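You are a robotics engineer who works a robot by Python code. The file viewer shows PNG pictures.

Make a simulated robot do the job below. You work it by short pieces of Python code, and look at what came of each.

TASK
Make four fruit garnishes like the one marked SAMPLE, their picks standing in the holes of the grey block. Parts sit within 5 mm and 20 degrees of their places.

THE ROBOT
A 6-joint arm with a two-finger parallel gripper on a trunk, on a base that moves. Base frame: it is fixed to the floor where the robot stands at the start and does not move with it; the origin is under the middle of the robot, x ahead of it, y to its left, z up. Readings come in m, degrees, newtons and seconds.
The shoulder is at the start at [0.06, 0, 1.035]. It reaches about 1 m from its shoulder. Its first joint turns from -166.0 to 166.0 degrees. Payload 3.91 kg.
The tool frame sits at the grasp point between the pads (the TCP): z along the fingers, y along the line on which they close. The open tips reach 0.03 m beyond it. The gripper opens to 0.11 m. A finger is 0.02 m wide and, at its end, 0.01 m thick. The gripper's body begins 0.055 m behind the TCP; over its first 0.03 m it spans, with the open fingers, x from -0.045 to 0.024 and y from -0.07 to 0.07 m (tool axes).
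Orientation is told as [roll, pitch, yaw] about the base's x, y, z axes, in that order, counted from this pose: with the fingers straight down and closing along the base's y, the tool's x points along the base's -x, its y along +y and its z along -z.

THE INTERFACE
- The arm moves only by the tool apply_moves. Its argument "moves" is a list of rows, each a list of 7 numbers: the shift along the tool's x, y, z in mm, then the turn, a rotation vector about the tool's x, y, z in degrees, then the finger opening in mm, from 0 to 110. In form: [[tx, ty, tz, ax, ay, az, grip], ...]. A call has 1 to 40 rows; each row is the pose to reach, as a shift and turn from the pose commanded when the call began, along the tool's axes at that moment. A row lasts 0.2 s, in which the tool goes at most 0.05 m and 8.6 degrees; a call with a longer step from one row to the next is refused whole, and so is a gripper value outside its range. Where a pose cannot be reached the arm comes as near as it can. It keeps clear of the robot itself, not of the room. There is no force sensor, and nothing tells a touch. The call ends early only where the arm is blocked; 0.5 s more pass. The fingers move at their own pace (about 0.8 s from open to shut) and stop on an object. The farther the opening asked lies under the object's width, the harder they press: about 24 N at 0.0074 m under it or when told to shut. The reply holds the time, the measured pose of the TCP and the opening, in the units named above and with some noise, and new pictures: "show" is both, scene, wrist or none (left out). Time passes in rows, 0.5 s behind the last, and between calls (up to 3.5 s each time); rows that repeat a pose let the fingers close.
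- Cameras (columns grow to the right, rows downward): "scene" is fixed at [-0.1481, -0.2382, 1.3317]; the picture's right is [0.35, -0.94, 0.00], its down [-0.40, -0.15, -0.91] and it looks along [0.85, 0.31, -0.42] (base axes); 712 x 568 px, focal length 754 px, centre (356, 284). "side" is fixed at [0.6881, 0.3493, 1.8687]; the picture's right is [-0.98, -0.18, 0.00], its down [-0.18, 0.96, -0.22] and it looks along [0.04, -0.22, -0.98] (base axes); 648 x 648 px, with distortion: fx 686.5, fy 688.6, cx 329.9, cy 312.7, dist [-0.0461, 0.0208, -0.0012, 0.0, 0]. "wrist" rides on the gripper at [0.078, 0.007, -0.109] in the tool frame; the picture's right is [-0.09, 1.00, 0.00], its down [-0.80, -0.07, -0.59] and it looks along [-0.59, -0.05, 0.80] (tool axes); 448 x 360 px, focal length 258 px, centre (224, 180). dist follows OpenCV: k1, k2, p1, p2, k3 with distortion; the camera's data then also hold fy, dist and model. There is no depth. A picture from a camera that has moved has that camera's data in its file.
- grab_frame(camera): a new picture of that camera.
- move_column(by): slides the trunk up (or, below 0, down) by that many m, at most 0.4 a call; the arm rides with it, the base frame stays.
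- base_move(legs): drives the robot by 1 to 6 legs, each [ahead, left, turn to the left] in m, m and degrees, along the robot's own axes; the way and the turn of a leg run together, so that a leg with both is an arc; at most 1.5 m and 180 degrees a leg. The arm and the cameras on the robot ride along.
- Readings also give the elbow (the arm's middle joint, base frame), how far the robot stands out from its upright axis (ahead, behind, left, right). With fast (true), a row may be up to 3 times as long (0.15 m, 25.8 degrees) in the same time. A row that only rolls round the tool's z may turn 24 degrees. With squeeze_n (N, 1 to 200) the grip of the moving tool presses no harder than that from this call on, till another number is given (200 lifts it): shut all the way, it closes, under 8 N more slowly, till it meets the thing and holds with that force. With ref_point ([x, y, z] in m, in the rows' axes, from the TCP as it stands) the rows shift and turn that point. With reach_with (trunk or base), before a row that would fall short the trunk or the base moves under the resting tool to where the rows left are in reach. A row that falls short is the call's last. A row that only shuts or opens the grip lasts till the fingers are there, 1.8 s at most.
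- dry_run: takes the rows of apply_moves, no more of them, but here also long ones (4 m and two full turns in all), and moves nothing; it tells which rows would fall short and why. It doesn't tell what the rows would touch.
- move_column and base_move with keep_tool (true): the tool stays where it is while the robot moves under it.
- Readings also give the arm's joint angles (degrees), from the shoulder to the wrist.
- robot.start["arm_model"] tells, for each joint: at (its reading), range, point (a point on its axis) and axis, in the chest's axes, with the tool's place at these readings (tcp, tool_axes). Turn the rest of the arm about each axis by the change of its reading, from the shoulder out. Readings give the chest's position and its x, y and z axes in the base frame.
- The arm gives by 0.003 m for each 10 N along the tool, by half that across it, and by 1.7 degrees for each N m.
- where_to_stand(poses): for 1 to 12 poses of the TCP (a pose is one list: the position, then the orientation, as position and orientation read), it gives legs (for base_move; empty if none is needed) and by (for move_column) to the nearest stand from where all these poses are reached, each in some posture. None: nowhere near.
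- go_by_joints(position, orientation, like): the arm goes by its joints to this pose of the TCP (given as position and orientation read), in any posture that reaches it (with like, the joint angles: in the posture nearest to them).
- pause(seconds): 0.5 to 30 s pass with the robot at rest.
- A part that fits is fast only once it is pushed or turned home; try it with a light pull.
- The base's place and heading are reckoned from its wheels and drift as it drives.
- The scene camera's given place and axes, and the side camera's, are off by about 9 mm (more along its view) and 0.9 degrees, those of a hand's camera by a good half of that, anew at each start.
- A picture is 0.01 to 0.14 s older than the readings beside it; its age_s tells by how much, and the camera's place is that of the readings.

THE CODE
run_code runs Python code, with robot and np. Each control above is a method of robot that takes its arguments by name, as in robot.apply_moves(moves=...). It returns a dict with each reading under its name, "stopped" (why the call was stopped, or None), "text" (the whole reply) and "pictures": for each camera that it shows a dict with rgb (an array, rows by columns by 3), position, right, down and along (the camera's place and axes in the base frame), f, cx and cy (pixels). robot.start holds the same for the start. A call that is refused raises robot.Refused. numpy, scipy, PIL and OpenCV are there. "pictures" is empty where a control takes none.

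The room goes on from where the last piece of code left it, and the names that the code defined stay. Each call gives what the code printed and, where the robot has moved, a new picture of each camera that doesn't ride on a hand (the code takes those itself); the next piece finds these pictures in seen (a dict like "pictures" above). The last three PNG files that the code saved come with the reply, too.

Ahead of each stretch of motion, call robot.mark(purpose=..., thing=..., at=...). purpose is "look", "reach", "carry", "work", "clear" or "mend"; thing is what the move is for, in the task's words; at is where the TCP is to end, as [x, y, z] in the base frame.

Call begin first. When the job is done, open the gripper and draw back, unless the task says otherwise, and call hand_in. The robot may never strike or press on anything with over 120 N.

Request:
begin()

```text
The code runs in /workdir/runs/start0.
time: 0.0
position: [0.4666, 0.3743, 1.1743]
orientation: [-0.1, 0.1, 0.0]
width: 0.1098
joint angles: [-49.3, 32.2, 0.0, 57.1, 0.0, 90.7, 49.3]
elbow: [0.1808, 0.141, 1.4262]
trunk travel left (down, up): [-0.45, 0.09]
robot x, y, heading: [-0.0026, 0.0017, 0.2]
stands out: [0.518, 0.28, 0.463, 0.28]
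chest position: [0.0007, 0.0017, 1.0358]
chest axes: [[1.0, 0.0, -0.0007], [0.0, 1.0, -0.0013], [0.0007, 0.0013, 1.0]]
at 0 s; pictures: scene, side
```

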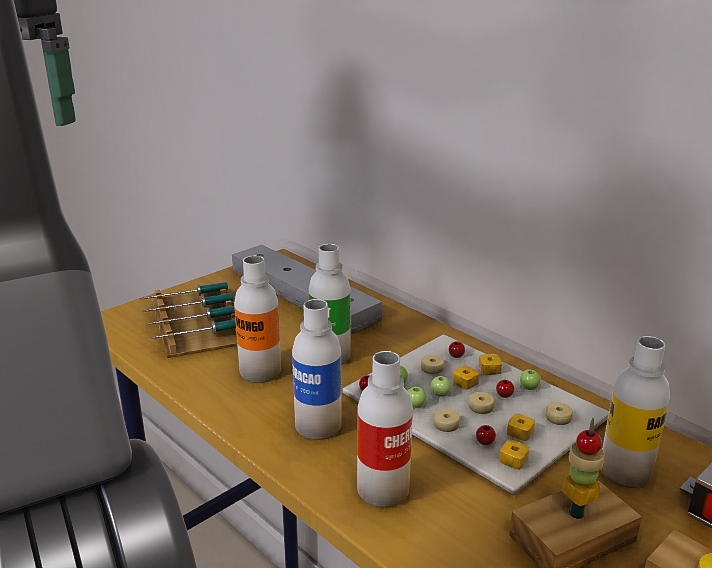

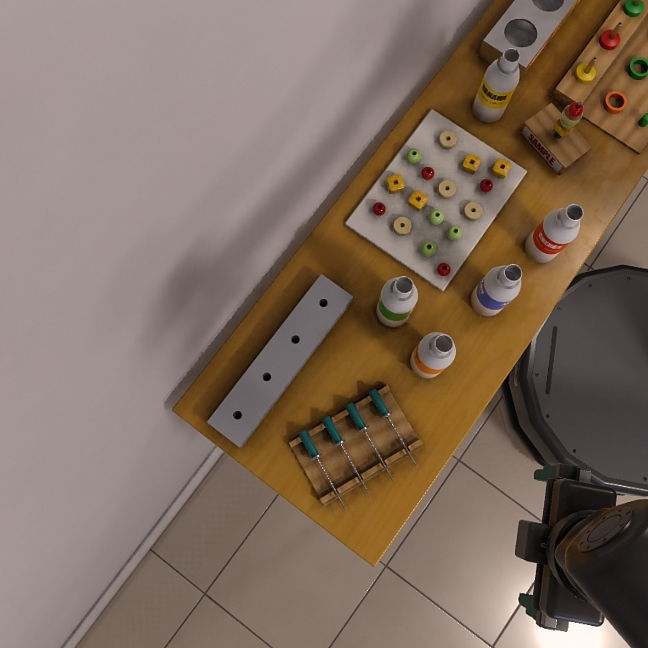

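```python
import cv2, json
from PIL import Image
s=robot.start
for k,v in s.items():
    if k!='pictures': print(k, v)
for k,p in s['pictures'].items():
    print(k,{a:b for a,b in p.items() if a!='rgb'})
def save(img,name,box=None,scale=1):
    if box is not None:
        img=img[box[1]:box[3],box[0]:box[2]]
    if scale!=1: img=cv2.resize(img,None,fx=scale,fy=scale,interpolation=cv2.INTER_CUBIC)
    Image.fromarray(np.clip(img,0,255).astype(np.uint8)).save(name)
save(s['pictures']['scene']['rgb'],'a.png',(330,320,712,568),3)
save(s['pictures']['side']['rgb'],'b.png',(330,60,648,300),4)
w=robot.grab_frame(camera='wrist')
print(w.keys())
print({a:b for a,b in w['pictures']['wrist'].items() if a!='rgb'})
save(w['pictures']['wrist']['rgb'],'c.png',None,2)
```

```text
stopped None
text time: 0.0
position: [0.4666, 0.3743, 1.1743]
orientation: [-0.1, 0.1, 0.0]
width: 0.1098
joint angles: [-49.3, 32.2, 0.0, 57.1, 0.0, 90.7, 49.3]
elbow: [0.1808, 0.141, 1.4262]
trunk travel left (down, up): [-0.45, 0.09]
robot x, y, heading: [-0.0026, 0.0017, 0.2]
stands out: [0.518, 0.28, 0.463, 0.28]
chest position: [0.0007, 0.0017, 1.0358]
chest axes: [[1.0, 0.0, -0.0007], [0.0, 1.0, -0.0013], [0.0007, 0.0013, 1.0]]
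time 0.0
position [0.4666, 0.3743, 1.1743]
orientation [-0.1, 0.1, 0.0]
width 0.1098
joint angles [-49.3, 32.2, 0.0, 57.1, 0.0, 90.7, 49.3]
elbow [0.1808, 0.141, 1.4262]
trunk travel left (down, up) [-0.45, 0.09]
robot x, y, heading [-0.0026, 0.0017, 0.2]
stands out [0.518, 0.28, 0.463, 0.28]
chest position [0.0007, 0.0017, 1.0358]
chest axes [[1.0, 0.0, -0.0007], [0.0, 1.0, -0.0013], [0.0007, 0.0013, 1.0]]
arm_model {'at': [-49.29, 32.2, 0.0, 57.07, 0.01, 90.72, 49.29], 'range': [[-164.0, 164.0], [-84.0, 118.0], [0.0, 0.0], [2.0, 152.0], [-164.0, 164.0], [-115.0, 115.0], [-172.0, 172.0]], 'point': [[0.0594, -0.0011, -0.1798], [0.0593, -0.0013, 0.0002], [0.104, 0.0506, 0.1094], [0.1808, 0.1398, 0.3909], [0.2564, 0.2277, 0.3426], [0.4654, 0.3708, 0.346], [0.4654, 0.3709, 0.276]], 'axis': [[0.0007, 0.0013, -1.0], [-0.7581, 0.6522, 0.0003], [0.0, 0.0, 0.0], [-0.7581, 0.6522, 0.0003], [0.6521, 0.758, 0.0141], [-0.7581, 0.6522, 0.0004], [0.0007, 0.0015, -1.0]], 'slides': [False, False, False, False, False, False, False], 'tcp': [0.4655, 0.3711, 0.141], 'tool_axes': [[-1.0, 0.0, -0.0007], [0.0, 1.0, 0.0015], [0.0007, 0.0015, -1.0]]}
scene {'position': array([-0.1481, -0.2382,  1.3317]), 'right': array([ 0.3461, -0.9382,  0.    ]), 'down': array([-0.3984, -0.1469, -0.9054]), 'along': array([ 0.8494,  0.3133, -0.4246]), 'f': 753.5, 'cx': 356.0, 'cy': 284.0, 'age_s': 0.127}
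wrist {'position': array([0.3894, 0.381 , 1.2831]), 'right': array([ 0.0889,  0.996 , -0.0017]), 'down': array([ 0.8012, -0.0705,  0.5942]), 'along': array([ 0.5917, -0.0541, -0.8043]), 'f': 258.5, 'cx': 224.0, 'cy': 180.0, 'age_s': 0.032}
side {'position': array([0.6881, 0.3493, 1.8687]), 'right': array([-0.9828, -0.1846,  0.    ]), 'down': array([-0.1801,  0.9589, -0.2192]), 'along': array([ 0.0405, -0.2154, -0.9757]), 'f': 686.5, 'cx': 329.9, 'cy': 312.7, 'fy': 688.6, 'dist': array([-0.0461,  0.0208, -0.0012,  0.    ,  0.    ]), 'model': 'radial', 'age_s': 0.075}
dict_keys(['stopped', 'text', 'taken', 'pictures'])
{'position': array([0.3894, 0.381 , 1.2831]), 'right': array([ 0.0889,  0.996 , -0.0017]), 'down': array([ 0.8012, -0.0705,  0.5942]), 'along': array([ 0.5917, -0.0541, -0.8043]), 'f': 258.5, 'cx': 224.0, 'cy': 180.0, 'age_s': 0.032}
at 0 s; pictures: a.png, b.png, c.png
```

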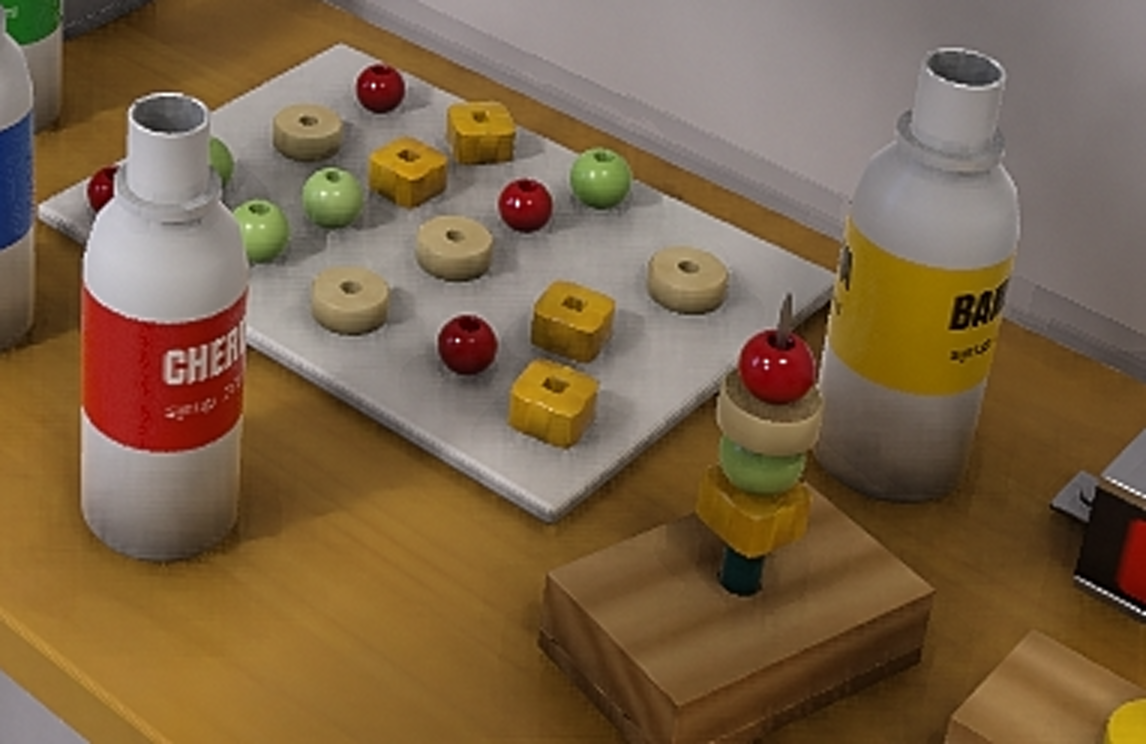

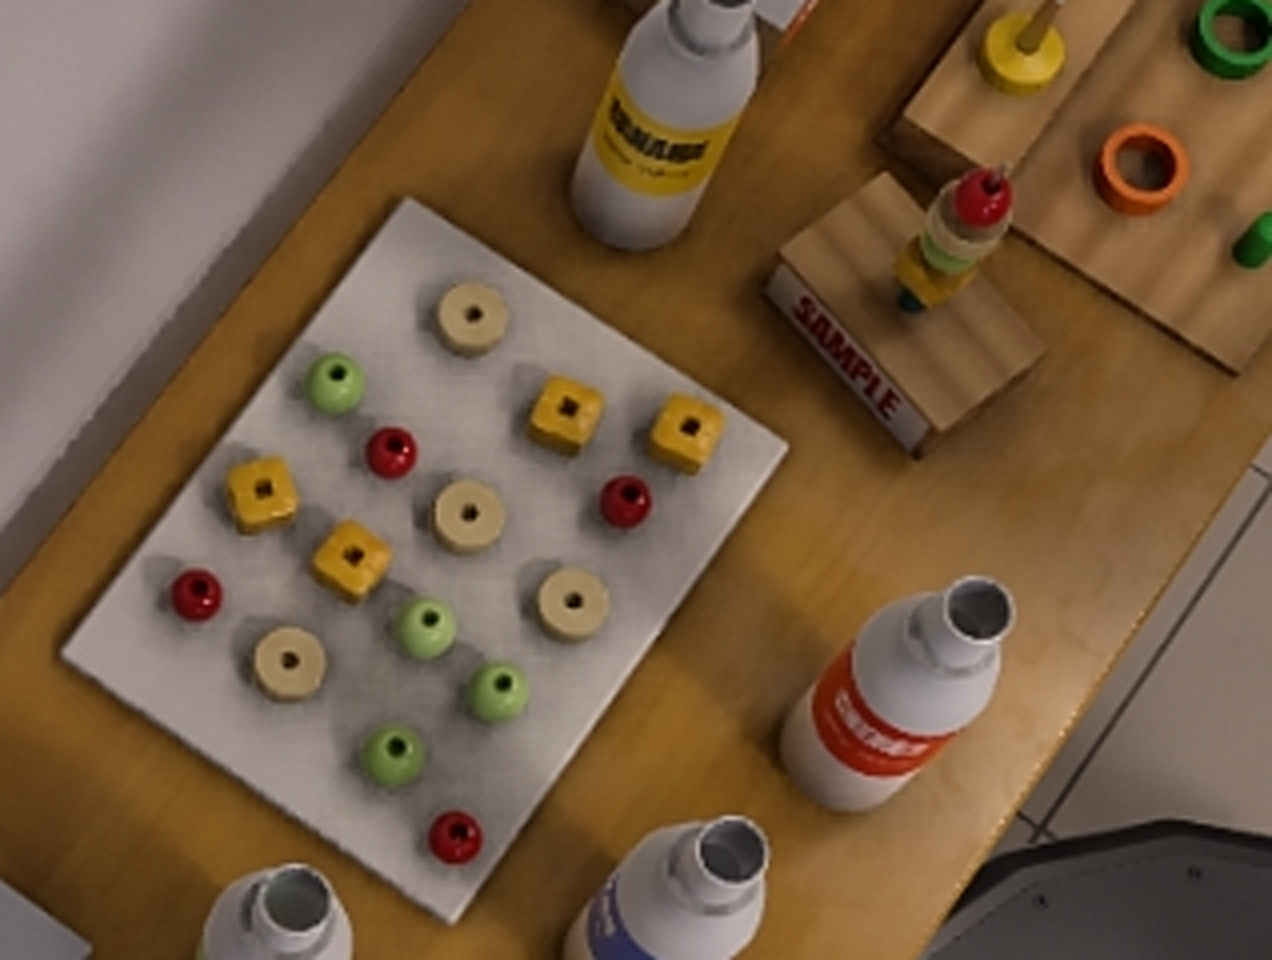

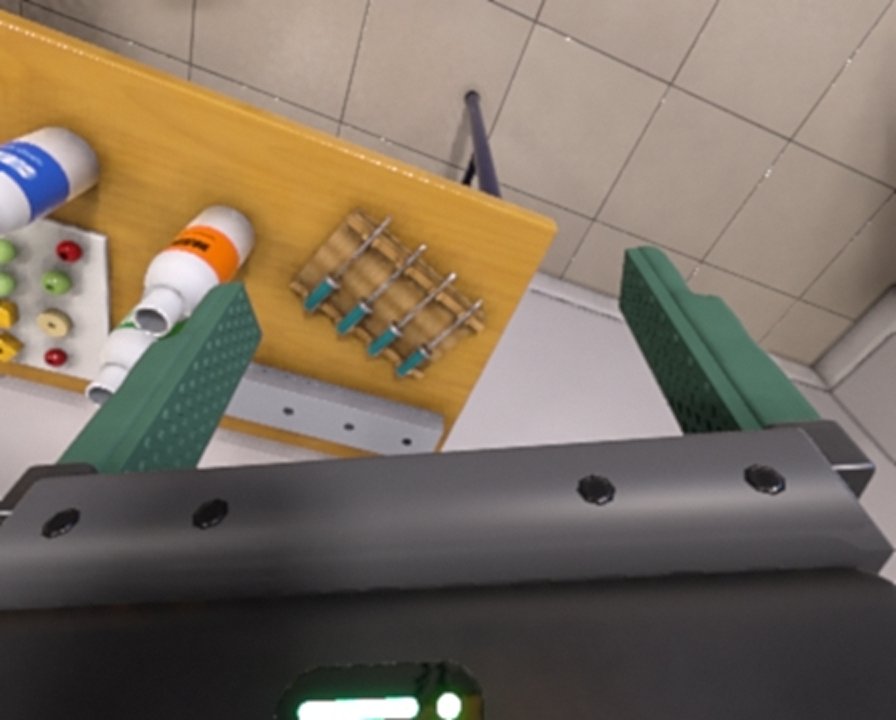

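```python
def grab(cam,n=6):
    ims=[];p=None
    for i in range(n):
        p=robot.grab_frame(camera=cam)['pictures'][cam]
        ims.append(p['rgb'].astype(np.float32))
    p=dict(p); p['rgb']=np.mean(ims,0); p['sd']=np.std(ims,0).mean()
    return p
P0={c:grab(c,10) for c in ['scene','side','wrist']}
for c in P0: print(c,P0[c]['sd'],P0[c]['position'])
def gsave(img,name,box,scale,step=10,gain=1):
    x0,y0,x1,y1=box
    im=np.clip(img[y0:y1,x0:x1]*gain,0,255).astype(np.uint8)
    im=cv2.resize(im,None,fx=scale,fy=scale,interpolation=cv2.INTER_CUBIC)
    im=np.ascontiguousarray(im)
    for x in range((x0//step+1)*step,x1,step):
        X=int((x-x0+0.5)*scale)
        cv2.line(im,(X,0),(X,8),(0,255,255),1); cv2.putText(im,str(x),(X-12,20),0,0.35,(0,255,255),1)
    for y in range((y0//step+1)*step,y1,step):
        Y=int((y-y0+0.5)*scale)
        cv2.line(im,(0,Y),(8,Y),(0,255,255),1); cv2.putText(im,str(y),(10,Y+4),0,0.35,(0,255,255),1)
    Image.fromarray(im).save(name)
gsave(P0['scene']['rgb'],'a.png',(120,230,400,380),5,gain=1.2)
gsave(P0['side']['rgb'],'b.png',(195,260,435,520),5,gain=1.3)
gsave(P0['wrist']['rgb'],'c.png',(100,90,290,240),6)
```

```text
scene 0.71827424 [-0.1481 -0.2382  1.3317]
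side 0.70553416 [0.6881 0.3493 1.8687]
wrist 3.7657356 [0.3894 0.381  1.2831]
at 0 s; pictures: a.png, b.png, c.png
```

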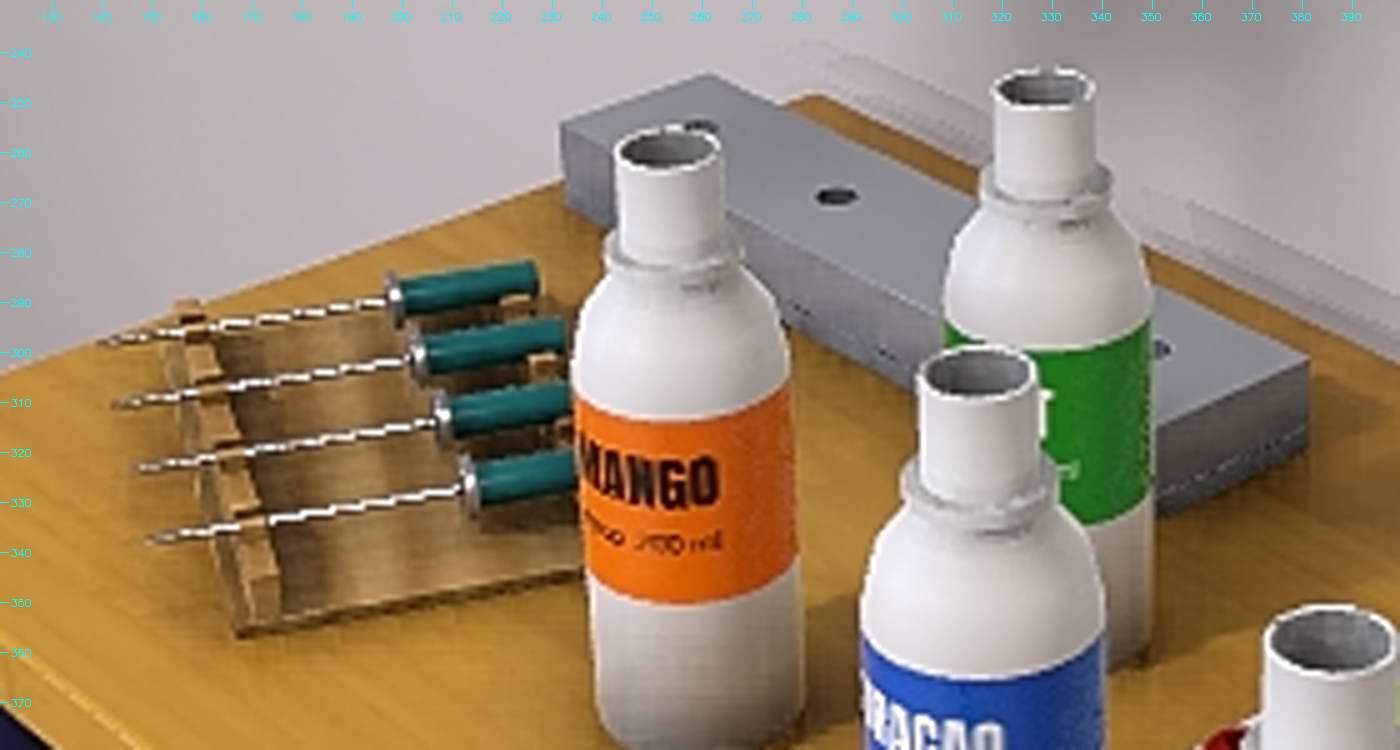

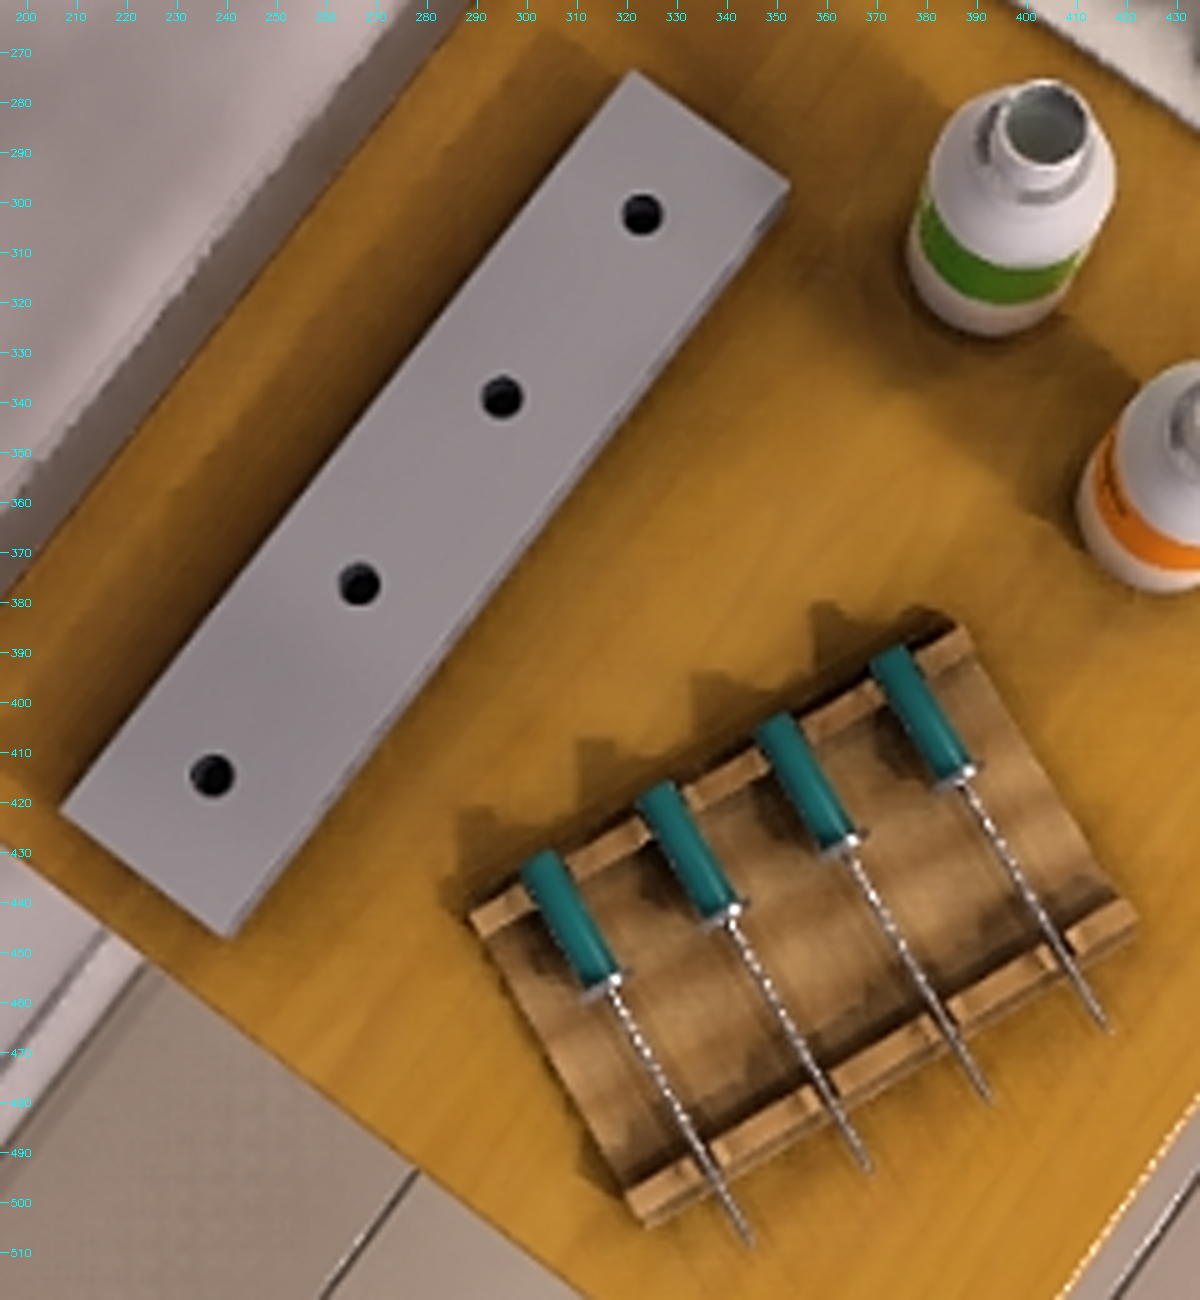

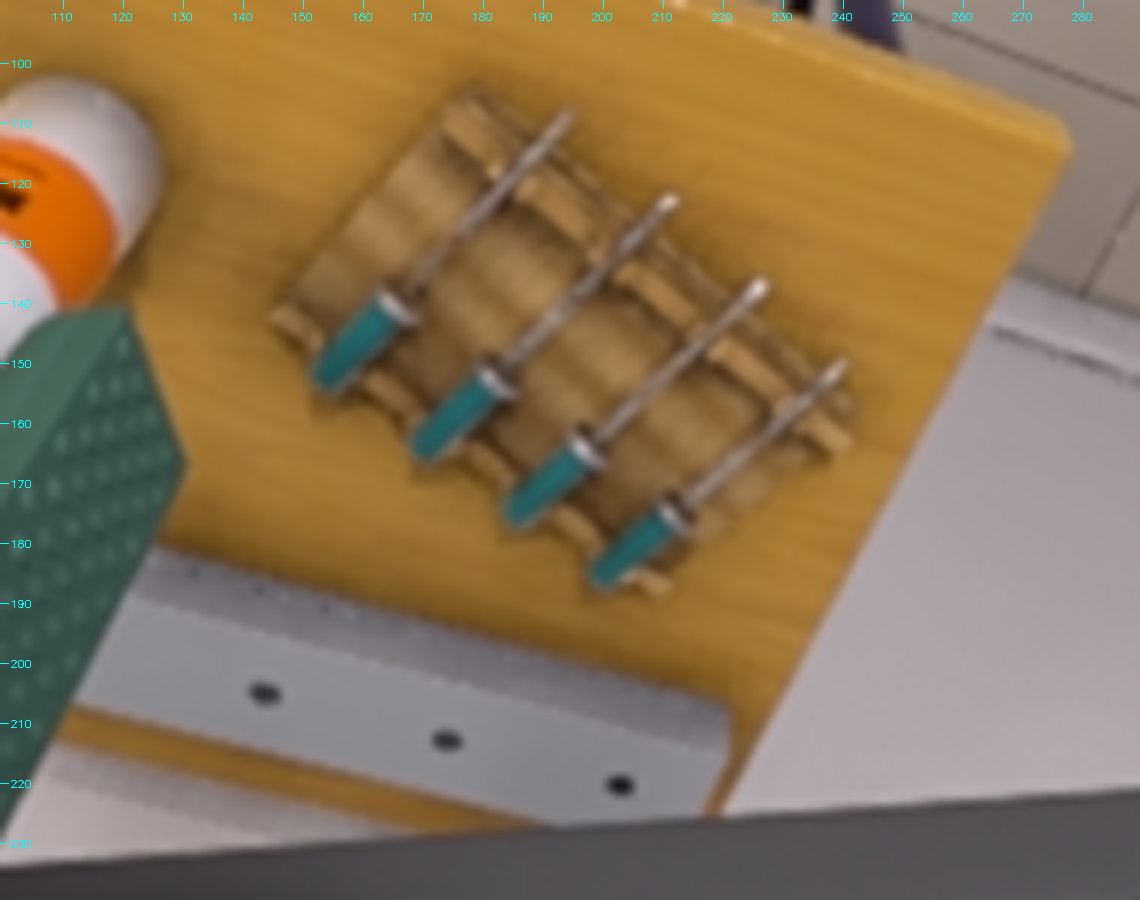

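```python
gsave(P0['scene']['rgb'],'a.png',(335,325,615,500),5,gain=1.2)
gsave(P0['side']['rgb'],'b.png',(340,100,540,300),6,gain=1.3)
gsave(P0['scene']['rgb'],'c.png',(500,405,660,568),7,gain=1.4)
```

```text
at 0 s; pictures: a.png, b.png, c.png
```

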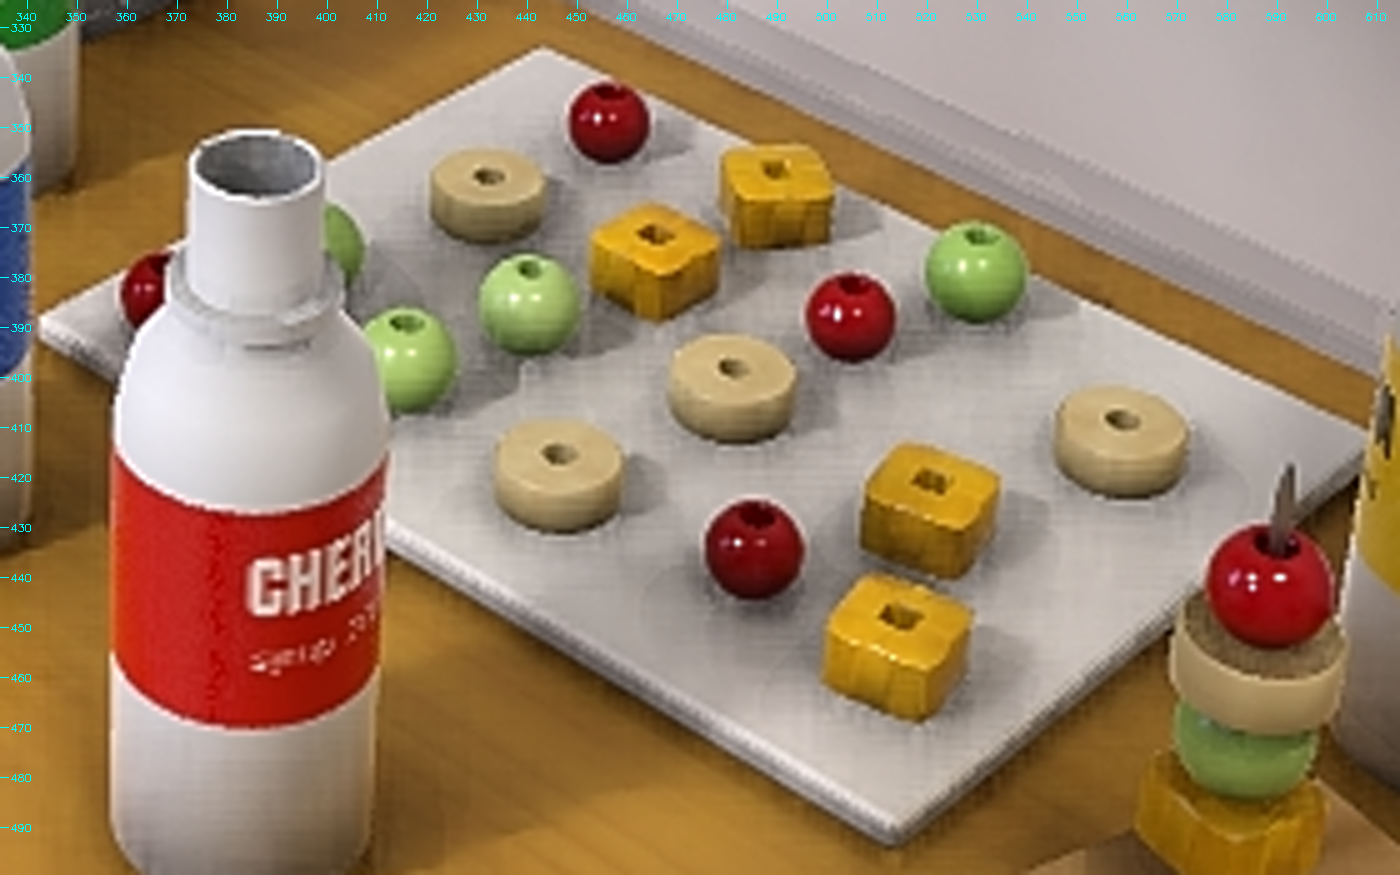

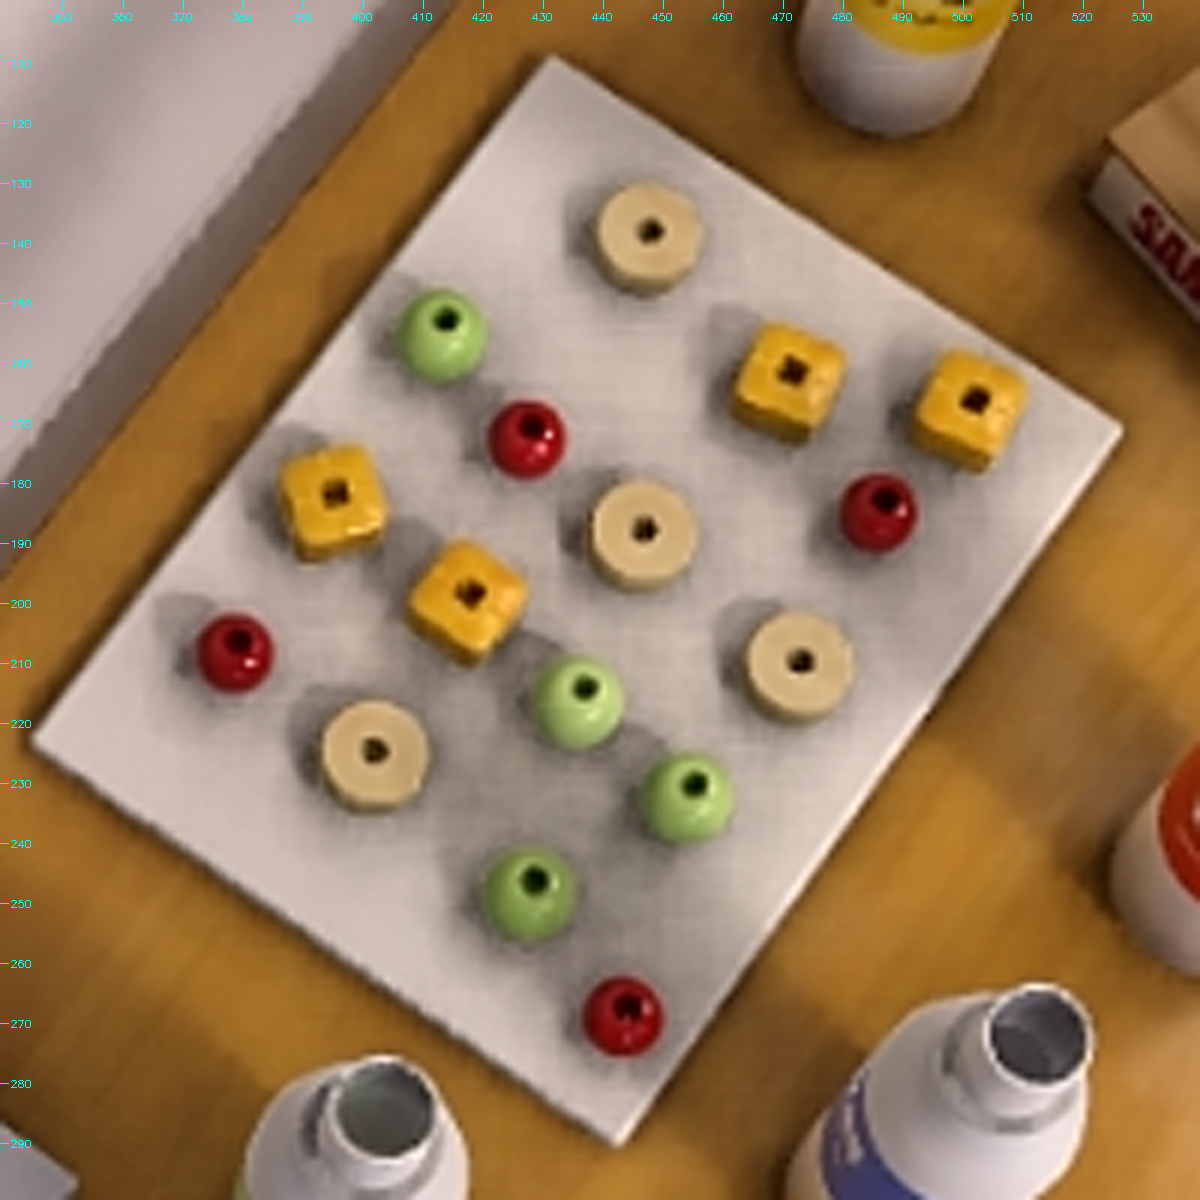

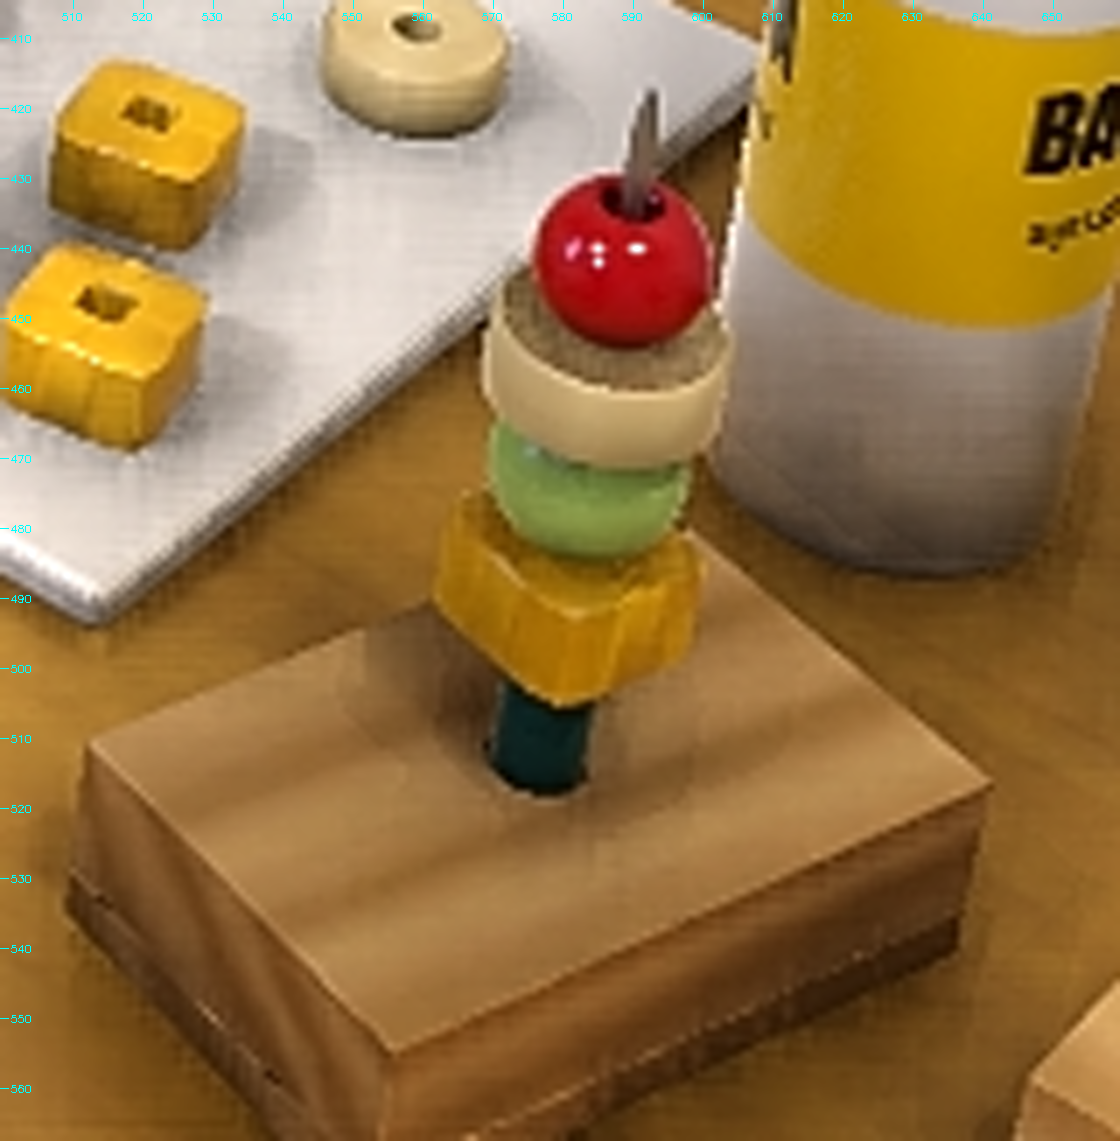

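```python
from scipy.spatial.transform import Rotation as Rot
from scipy.optimize import least_squares
np.set_printoptions(precision=4,suppress=True,linewidth=160)
# pixel convention here: continuous coords, corner origin (pixel i has centre i+0.5)
def Z(box,sc): return lambda X,Y:(box[0]+X/sc,box[1]+Y/sc)
a=Z((120,230),5); b=Z((195,260),5); c=Z((100,90),6); a2=Z((335,325),5); b2=Z((340,100),6); a3=Z((500,405),7); b3=Z((330,60),4); c2=Z((0,0),2)
obs0={
'H1':{'side':b(642,214),'scene':a(1151,349)},
'H2':{'side':b(502,397),'wrist':c(265,693)},
'H3':{'side':b(359,584),'wrist':c(447,740),'scene':a(838,196)},
'H4':{'side':b(212,775),'wrist':c(620,785),'scene':a(700,128)},
'B1':{'side':b(633,68),'scene':a(1310,358)},
'B3':{'side':b(226,938),'scene':a(560,122),'wrist':c(730,753)},
'B4':{'side':b(60,809),'scene':a(710,73)},
'tip4':{'side':b(752,1247),'scene':a(97,343),'wrist':c(845,360)},
'tip3':{'side':b(871,1172),'scene':a(110,406),'wrist':c(765,281)},
'tip2':{'side':b(991,1103),'scene':a(130,470),'wrist':c(675,195)},
'tip1':{'side':b(1112,1033),'scene':a(145,541),'wrist':c(573,113)},
'col4':{'side':b(603,984),'scene':a(394,297),'wrist':c(676,516)},
'col3':{'side':b(722,914),'scene':a(418,355),'wrist':c(586,452)},
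'col2':{'side':b(841,845),'scene':a(443,415),'wrist':c(494,383)},
'col1':{'side':b(957,776),'scene':a(470,486),'wrist':c(394,309)},
'end4':{'side':b(537,857),'scene':a(535,277),'wrist':c(599,581)},
'end3':{'side':b(655,789),'scene':a(560,335),'wrist':c(514,518)},
'end2':{'side':b(772,720),'wrist':c(420,453)},
'end1':{'side':b(888,652),'wrist':c(322,382)},
'R1':{'side':b2(238,641),'scene':a2(610,92)},
'R2':{'side':b2(533,427),'scene':a2(852,284)},
'R3':{'side':b2(885,500),'scene':a2(757,514)},
'Ba1':{'side':b2(375,750),'scene':a2(489,177)},
'Ba2':{'side':b2(644,529),'scene':a2(734,368)},
'Ba3':{'side':b2(801,661),'scene':a2(560,454)},
'Ba4':{'side':b2(651,231),'scene':a2(1121,419)},
'C1':{'side':b2(336,494),'scene':a2(775,169)},
'C2':{'side':b2(471,594),'scene':a2(656,235)},
'C3':{'side':b2(794,372),'scene':a2(931,482)},
'C4':{'side':b2(976,399),'scene':a2(901,615)},
'G1':{'side':b2(447,319),'scene':a2(981,235)},
'G2':{'side':b2(586,688),'scene':a2(531,269)},
'G3':{'side':b2(695,784),'scene':a2(407,322)},
'PL1':{'side':b2(32,738),'scene':a2(543,47)},
'PL2':{'side':b2(618,1145),'scene':a2(42,318)},
'PL3':{'side':b2(1124,427),'scene':a2(895,825)},
'botG':{'side':b(1044,125),'scene':a(1044,88),'wrist':c2(99,393)},
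'botO':{'side':(443.3,343.2),'scene':a(668,149),'wrist':c2(152,321)},
'botB':{'side':b2(1040,1036),'scene':a(978,373)},
'botR':{'side':b3(978,610),'scene':a2(256,165)},
'botY':{'side':(511.5,56.5),'scene':(330+965/3,320+68/3)},
'Stip':{'side':b3(1006,163),'scene':a3(652,88)},
'Sch':{'side':b3(992,184),'scene':a3(634,201)},
'SB1':{'side':b3(1044,350),'scene':a3(393,1052)},
'SB2':{'side':b3(889,174),'scene':a3(992,783)},
'SB3':{'side':b3(934,430),'scene':a3(90,745)},
'Tc1':{'side':(173,409.5),'scene':a(818,93)},
'Tc2':{'side':(375,566),'wrist':c(1073,143)},
}
def camR(p):
    M=np.array([p['right'],p['down'],p['along']]).T
    U,_,Vt=np.linalg.svd(M); return U@Vt
def mkcam(p,d=np.zeros(6)):
    R=camR(p)
    return dict(R=R@Rot.from_rotvec(d[3:6]).as_matrix(),t=np.array(p['position'])+R@d[:3],fx=p['f'],fy=p.get('fy',p['f']),cx=p['cx'],cy=p['cy'],dist=p.get('dist'))
def proj(cam,X):
    X=np.asarray(X,float); q=(X-cam['t'])@cam['R']; x=q[...,0]/q[...,2]; y=q[...,1]/q[...,2]
    if cam['dist'] is not None:
        k1,k2,p1,p2,k3=cam['dist']; r2=x*x+y*y; k=1+k1*r2+k2*r2*r2+k3*r2**3
        x,y=x*k+2*p1*x*y+p2*(r2+2*x*x), y*k+p1*(r2+2*y*y)+2*p2*x*y
    return np.stack([cam['fx']*x+cam['cx'],cam['fy']*y+cam['cy']],-1)
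def ray(cam,uv):
    x=(uv[0]-cam['cx'])/cam['fx']; y=(uv[1]-cam['cy'])/cam['fy']
    if cam['dist'] is not None:
        x,y=cv2.undistortPoints(np.array([[[x,y]]],float),np.eye(3),np.array(cam['dist']))[0,0]
    d=cam['R']@np.array([x,y,1.]); return d/np.linalg.norm(d)
def onz(cam,uv,z):
    d=ray(cam,uv); return cam['t']+d*(z-cam['t'][2])/d[2]
def tri(cs,uvs):
    A=np.zeros((3,3));B=np.zeros(3)
    for cam,uv in zip(cs,uvs):
        d=ray(cam,uv); M=np.eye(3)-np.outer(d,d); A+=M;B+=M@cam['t']
    return np.linalg.solve(A,B)
names=list(obs0); cn=['scene','side','wrist']
C0={k:mkcam(P0[k]) for k in cn}
X0=np.array([tri([C0[k] for k in obs0[n]],list(obs0[n].values())) for n in names])
groups=[['H1','H2','H3','H4','B1','B3','B4'],['tip1','tip2','tip3','tip4'],['col1','col2','col3','col4'],['end1','end2','end3','end4'],['R1','R2','R3'],['Ba1','Ba2','Ba3','Ba4'],['C1','C2','C3','C4'],['G1','G2','G3'],['PL1','PL2','PL3'],['botG','botO','botB','botR','botY'],['SB1','SB2','SB3'],['Tc1','Tc2']]
def res(v):
    d=v[:18].reshape(3,6); X=v[18:].reshape(-1,3); r=[]
    cs={k:mkcam(P0[k],d[i]) for i,k in enumerate(cn)}
    for i,n in enumerate(names):
        for k,uv in obs0[n].items(): r+=list((proj(cs[k],X[i])-uv)/0.5)
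    for i,sf in enumerate([1,1,0.55]):
        r+=list(d[i,:3]/(sf*np.array([0.004,0.004,0.008])))+list(d[i,3:]/(sf*np.radians(0.52)))
    for g in groups:
        z=np.array([X[names.index(n),2] for n in g]); r+=list((z-z.mean())/0.0005)
    return np.array(r)
sol=least_squares(res,np.r_[np.zeros(18),X0.ravel()],loss='soft_l1',x_scale=0.001)
D=sol.x[:18].reshape(3,6); print(D[:,:3]*1000,np.degrees(D[:,3:]))
X=dict(zip(names,sol.x[18:].reshape(-1,3))); CA={k:mkcam(P0[k],D[i]) for i,k in enumerate(cn)}
for n in names: print(n,X[n],[np.round(proj(CA[k],X[n])-uv,1).tolist() for k,uv in obs0[n].items()])
```

```text
[[ 1.7462 -2.7176 -3.3217]
 [ 2.4381 -3.8982  5.5915]
 [ 1.9088 -0.2666  2.2402]] [[-0.9224 -0.3511 -0.2424]
 [ 0.1113  0.2279 -0.052 ]
 [-0.1651  0.0418  0.2578]]
H1 [0.7379 0.1026 0.8456] [[-0.1, -0.2], [-0.2, 0.1]]
H2 [0.7686 0.1665 0.8455] [[0.1, 0.1], [-0.2, 0.2]]
H3 [0.7996 0.2298 0.8456] [[0.0, 0.0], [-0.2, 0.4], [-0.1, 0.1]]
H4 [0.8306 0.2931 0.8456] [[0.0, 0.1], [-0.1, 0.5], [-0.1, 0.2]]
B1 [0.749  0.0583 0.8456] [[0.0, 0.2], [0.1, -0.0]]
B3 [0.817  0.3382 0.8456] [[-0.2, -0.2], [-1.0, 0.5], [-0.2, 0.5]]
B4 [0.8727 0.3111 0.8456] [[-0.0, -0.1], [-0.1, 0.0]]
tip4 [0.6497 0.3958 0.8364] [[0.1, -0.3], [0.1, 0.1], [1.4, -0.0]]
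tip3 [0.6189 0.3693 0.8363] [[0.4, 0.3], [0.4, -0.1], [0.1, 0.2]]
tip2 [0.5885 0.3433 0.8364] [[-0.0, -0.1], [-0.7, 0.2], [-0.3, 0.9]]
tip1 [0.5577 0.3169 0.8365] [[-0.5, -0.3], [-0.5, 0.1], [-0.1, -0.2]]
col4 [0.706  0.3307 0.8372] [[0.1, -0.0], [0.2, -0.3], [0.2, -0.2]]
col3 [0.6755 0.3042 0.8373] [[0.0, -0.2], [0.2, -0.2], [0.6, -0.6]]
col2 [0.6449 0.278  0.8375] [[-0.2, -0.2], [0.1, 0.1], [0.5, -0.9]]
col1 [0.6142 0.2515 0.8372] [[0.0, -0.3], [0.1, -0.5], [0.5, -1.3]]
end4 [0.7324 0.2984 0.837 ] [[-0.1, 0.1], [0.0, -0.1], [-0.2, -0.2]]
end3 [0.7017 0.2726 0.837 ] [[-0.0, 0.3], [0.1, -0.2], [-0.3, -0.2]]
end2 [0.6715 0.2459 0.8371] [[-0.2, 0.1], [-0.2, -0.2]]
end1 [0.6409 0.2196 0.8371] [[-0.2, 0.1], [-0.2, -0.2]]
R1 [ 0.6793 -0.0674  0.8421] [[0.1, 0.1], [0.1, -0.1]]
R2 [ 0.6121 -0.1421  0.8423] [[-0.0, 0.1], [0.0, 0.1]]
R3 [ 0.5164 -0.1395  0.8422] [[-0.0, -0.0], [-0.0, 0.0]]
Ba1 [ 0.6386 -0.0467  0.8357] [[0.1, 0.1], [0.1, -0.1]]
Ba2 [ 0.5779 -0.1218  0.8358] [[0.0, 0.1], [0.0, -0.0]]
Ba3 [ 0.5313 -0.0926  0.8358] [[0.0, 0.0], [0.0, -0.0]]
Ba4 [ 0.5887 -0.2079  0.8359] [[-0.1, 0.2], [0.1, 0.1]]
C1 [ 0.6607 -0.1141  0.8399] [[0.0, 0.2], [0.1, -0.0]]
C2 [ 0.6208 -0.0932  0.8398] [[0.1, 0.0], [0.0, -0.1]]
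C3 [ 0.5448 -0.1722  0.8398] [[0.1, 0.2], [0.1, -0.1]]
C4 [ 0.4958 -0.1741  0.8399] [[-0.1, -0.0], [-0.0, 0.1]]
G1 [ 0.6398 -0.1675  0.8452] [[0.0, -0.1], [-0.1, 0.0]]
G2 [ 0.5874 -0.0706  0.8451] [[0.0, 0.0], [0.0, -0.0]]
G3 [ 0.5554 -0.0496  0.8452] [[-0.0, 0.0], [0.0, 0.0]]
PL1 [ 0.7288 -0.0377  0.8228] [[0.0, 0.1], [0.1, -0.1]]
PL2 [0.5583 0.0426 0.8227] [[-0.0, -0.7], [-0.4, -0.1]]
PL3 [ 0.4516 -0.1822  0.8229] [[-0.2, -0.0], [-0.0, 0.1]]
botG [0.6288 0.088  0.9718] [[0.7, -0.3], [0.0, 0.4], [1.0, 1.2]]
botO [0.5656 0.1574 0.9717] [[-0.2, 0.2], [0.1, -0.1], [-0.1, -0.3]]
botB [0.4863 0.0438 0.9718] [[-0.1, -0.0], [-0.0, 0.1]]
botR [ 0.4128 -0.0584  0.9717] [[-0.0, -0.1], [-0.1, 0.0]]
botY [ 0.529  -0.2851  0.9714] [[0.1, -1.0], [-0.3, -0.1]]
Stip [ 0.4143 -0.244   0.9522] [[0.0, 0.0], [0.0, -0.0]]
Sch [ 0.4136 -0.2442  0.9359] [[0.0, 0.4], [0.2, -0.1]]
SB1 [ 0.3581 -0.2328  0.8441] [[0.1, 0.0], [0.0, -0.1]]
SB2 [ 0.4309 -0.2995  0.8446] [[-0.8, -0.5], [-0.2, 0.6]]
SB3 [ 0.3984 -0.1888  0.844 ] [[0.4, 0.3], [0.2, -0.3]]
Tc1 [0.9334 0.3019 0.8149] [[-0.1, 0.0], [-0.0, 0.2]]
Tc2 [0.5917 0.4684 0.8147] [[0.3, 0.4], [-0.4, 0.6]]
at 0 s; pictures: none, as the robot has not moved
```

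```python
gsave(P0['side']['rgb'],'a.png',(490,440,648,648),5,gain=1.8)
gsave(P0['side']['rgb'],'b.png',(20,380,300,648),4,gain=1.3)
gsave(P0['scene']['rgb'],'c.png',(0,0,130,150),6,gain=1.5)
for i in range(4):
    w=robot.grab_frame(camera='wrist'); p=w['pictures']['wrist']; print(w['text'],w['taken'],p['position'],p['along'])
print([m for m in dir(robot) if not m.startswith('_')])
import time
```

```text
taken  [0.3894 0.381  1.2831] [ 0.5917 -0.0541 -0.8043]
taken  [0.3894 0.381  1.2831] [ 0.5917 -0.0541 -0.8043]
taken  [0.3894 0.381  1.2831] [ 0.5917 -0.0541 -0.8043]
taken  [0.3894 0.381  1.2831] [ 0.5917 -0.0541 -0.8043]
['Refused', 'start']
at 0 s; pictures: a.png, b.png, c.png
```

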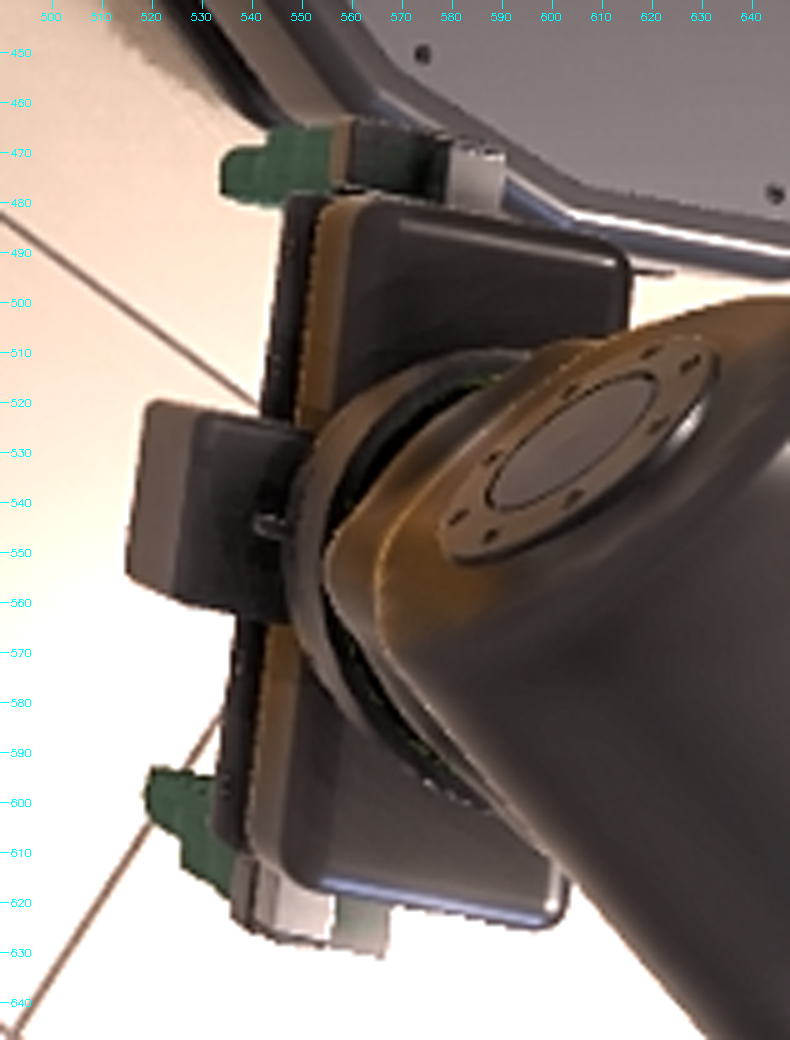

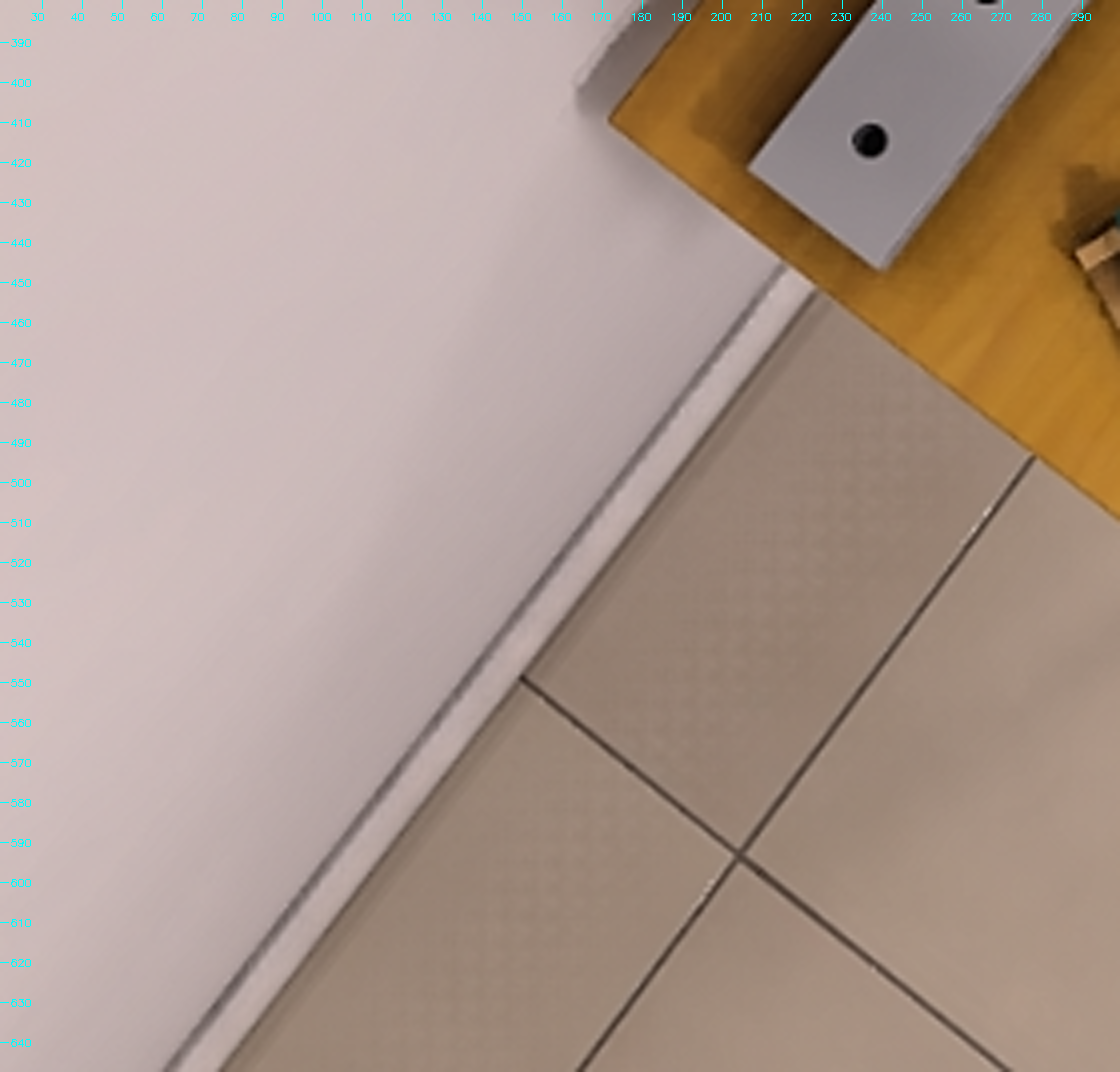

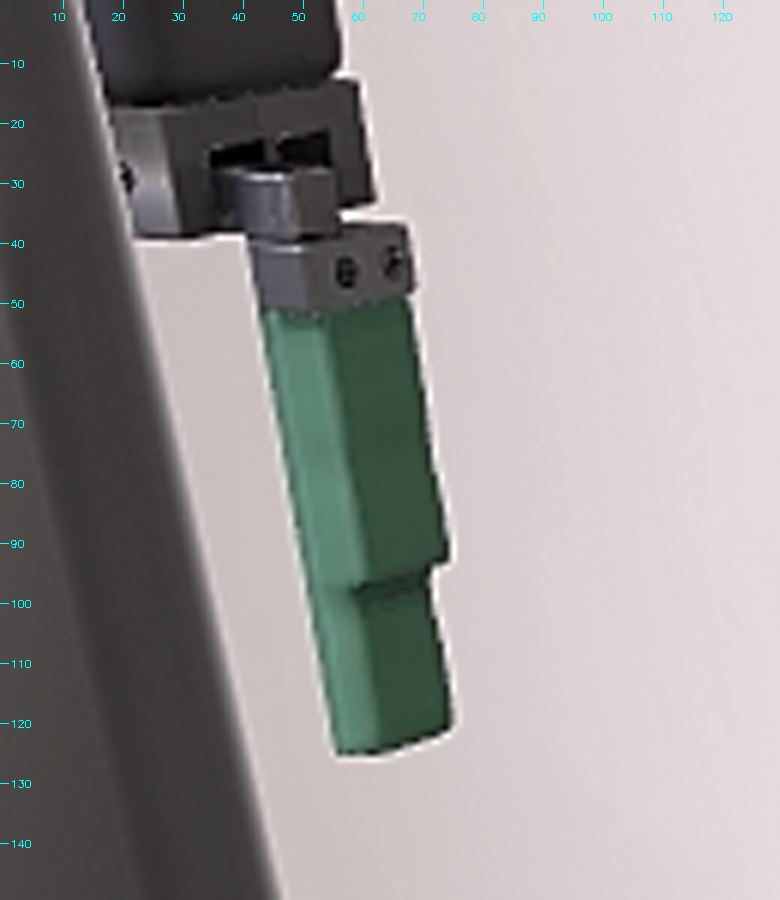

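```python
bb=Z((20,380),4)
for uv in [bb(818,291),bb(520,677),bb(222,1068)]: print('skirting foot',onz(CA['side'],uv,0))
u_t=(X['H4']-X['H1']);u_t[2]=0;u_t/=np.linalg.norm(u_t); n_w=np.array([u_t[1],-u_t[0],0]); print(u_t,n_w)
for uv in [bb(818,291),bb(520,677),bb(222,1068)]: print(onz(CA['side'],uv,0)@n_w)
print('table far edge',X['Tc1']@n_w,'near',X['Tc2']@n_w, 'holes',X['H1']@n_w)
for uv in [(173,409.5),(340+455/6,100),(195+465/5,260),(494,0)]: print(onz(CA['side'],uv,0.815)@n_w)
R0=np.diag([-1.,1,-1])
def T_of(pos,rpy):
    T=np.eye(4); T[:3,:3]=Rot.from_euler('xyz',rpy,degrees=True).as_matrix()@R0; T[:3,3]=pos; return T
def Tread(r): return T_of(r['position'],r['orientation'])
T0=Tread(s)
Tc=np.eye(4);Tc[:3,:3]=camR(P0['wrist']);Tc[:3,3]=P0['wrist']['position']
E=np.linalg.inv(T0)@Tc; print(E)
def boxpts(lo,hi):
    return np.array([[x,y,z] for x in (lo[0],hi[0]) for y in (lo[1],hi[1]) for z in (lo[2],hi[2])])
EDG=[(i,j) for i in range(8) for j in range(i+1,8) if bin(i^j).count('1')==1]
def handboxes(w):
    h=w/2
    B=[]
    for sg in (1,-1):
        for lo,hi in [((-.010,h,.008),(.010,h+.010,.030)),((-.012,h,-.035),(.012,h+.013,.008)),((-.014,h,-.058),(.014,h+.015,-.035))]:
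            lo=list(lo);hi=list(hi)
            if sg<0: lo[1],hi[1]=-hi[1],-lo[1]
            B.append((lo,hi))
    B+=[((-.025,-.056,-.075),(.025,.056,-.055)),((-.025,-.06,-.125),(.025,.06,-.075)),((-.045,-.018,-.115),(-.025,.018,-.08))]
    return B
def draw(img,cam,T,boxes,box,sc,name,gain=1.5):
    im=np.clip(img[box[1]:box[3],box[0]:box[2]]*gain,0,255).astype(np.uint8)
    im=np.ascontiguousarray(cv2.resize(im,None,fx=sc,fy=sc,interpolation=cv2.INTER_CUBIC))
    for lo,hi in boxes:
        q=(proj(cam,boxpts(lo,hi)@T[:3,:3].T+T[:3,3])-box[:2])*sc
        for i,j in EDG: cv2.line(im,tuple(int(v) for v in q[i]),tuple(int(v) for v in q[j]),(255,0,0),1)
    Image.fromarray(im).save(name)
draw(P0['side']['rgb'],CA['side'],T0,handboxes(.11),(490,440,648,648),5,'a.png')
draw(P0['scene']['rgb'],CA['scene'],T0,handboxes(.11),(0,0,130,150),6,'b.png')
draw(P0['wrist']['rgb'],CA['wrist'],T0,handboxes(.11)[0:1]+handboxes(.11)[3:4],(20,100,420,260),3,'c.png',1.2)
```

```text
skirting foot [0.963 0.355 0.   ]
skirting foot [1.1009 0.6328 0.    ]
skirting foot [1.2319 0.9013 0.    ]
[0.4375 0.8992 0.    ] [ 0.8992 -0.4375  0.    ]
0.7106628361052854
0.7131271127964148
0.7134484284557615
table far edge 0.7072292537913644 near 0.3271100496565468 holes 0.6186526757252384
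0.7071275995610451
0.7078658942259275
0.7100971515963548
0.7090544381121702
[[-0.0889 -0.8002 -0.5931  0.0774]
 [ 0.996  -0.0715 -0.0527  0.0065]
 [-0.0002 -0.5955  0.8034 -0.1087]
 [ 0.      0.      0.      1.    ]]
at 0 s; pictures: a.png, b.png, c.png
```

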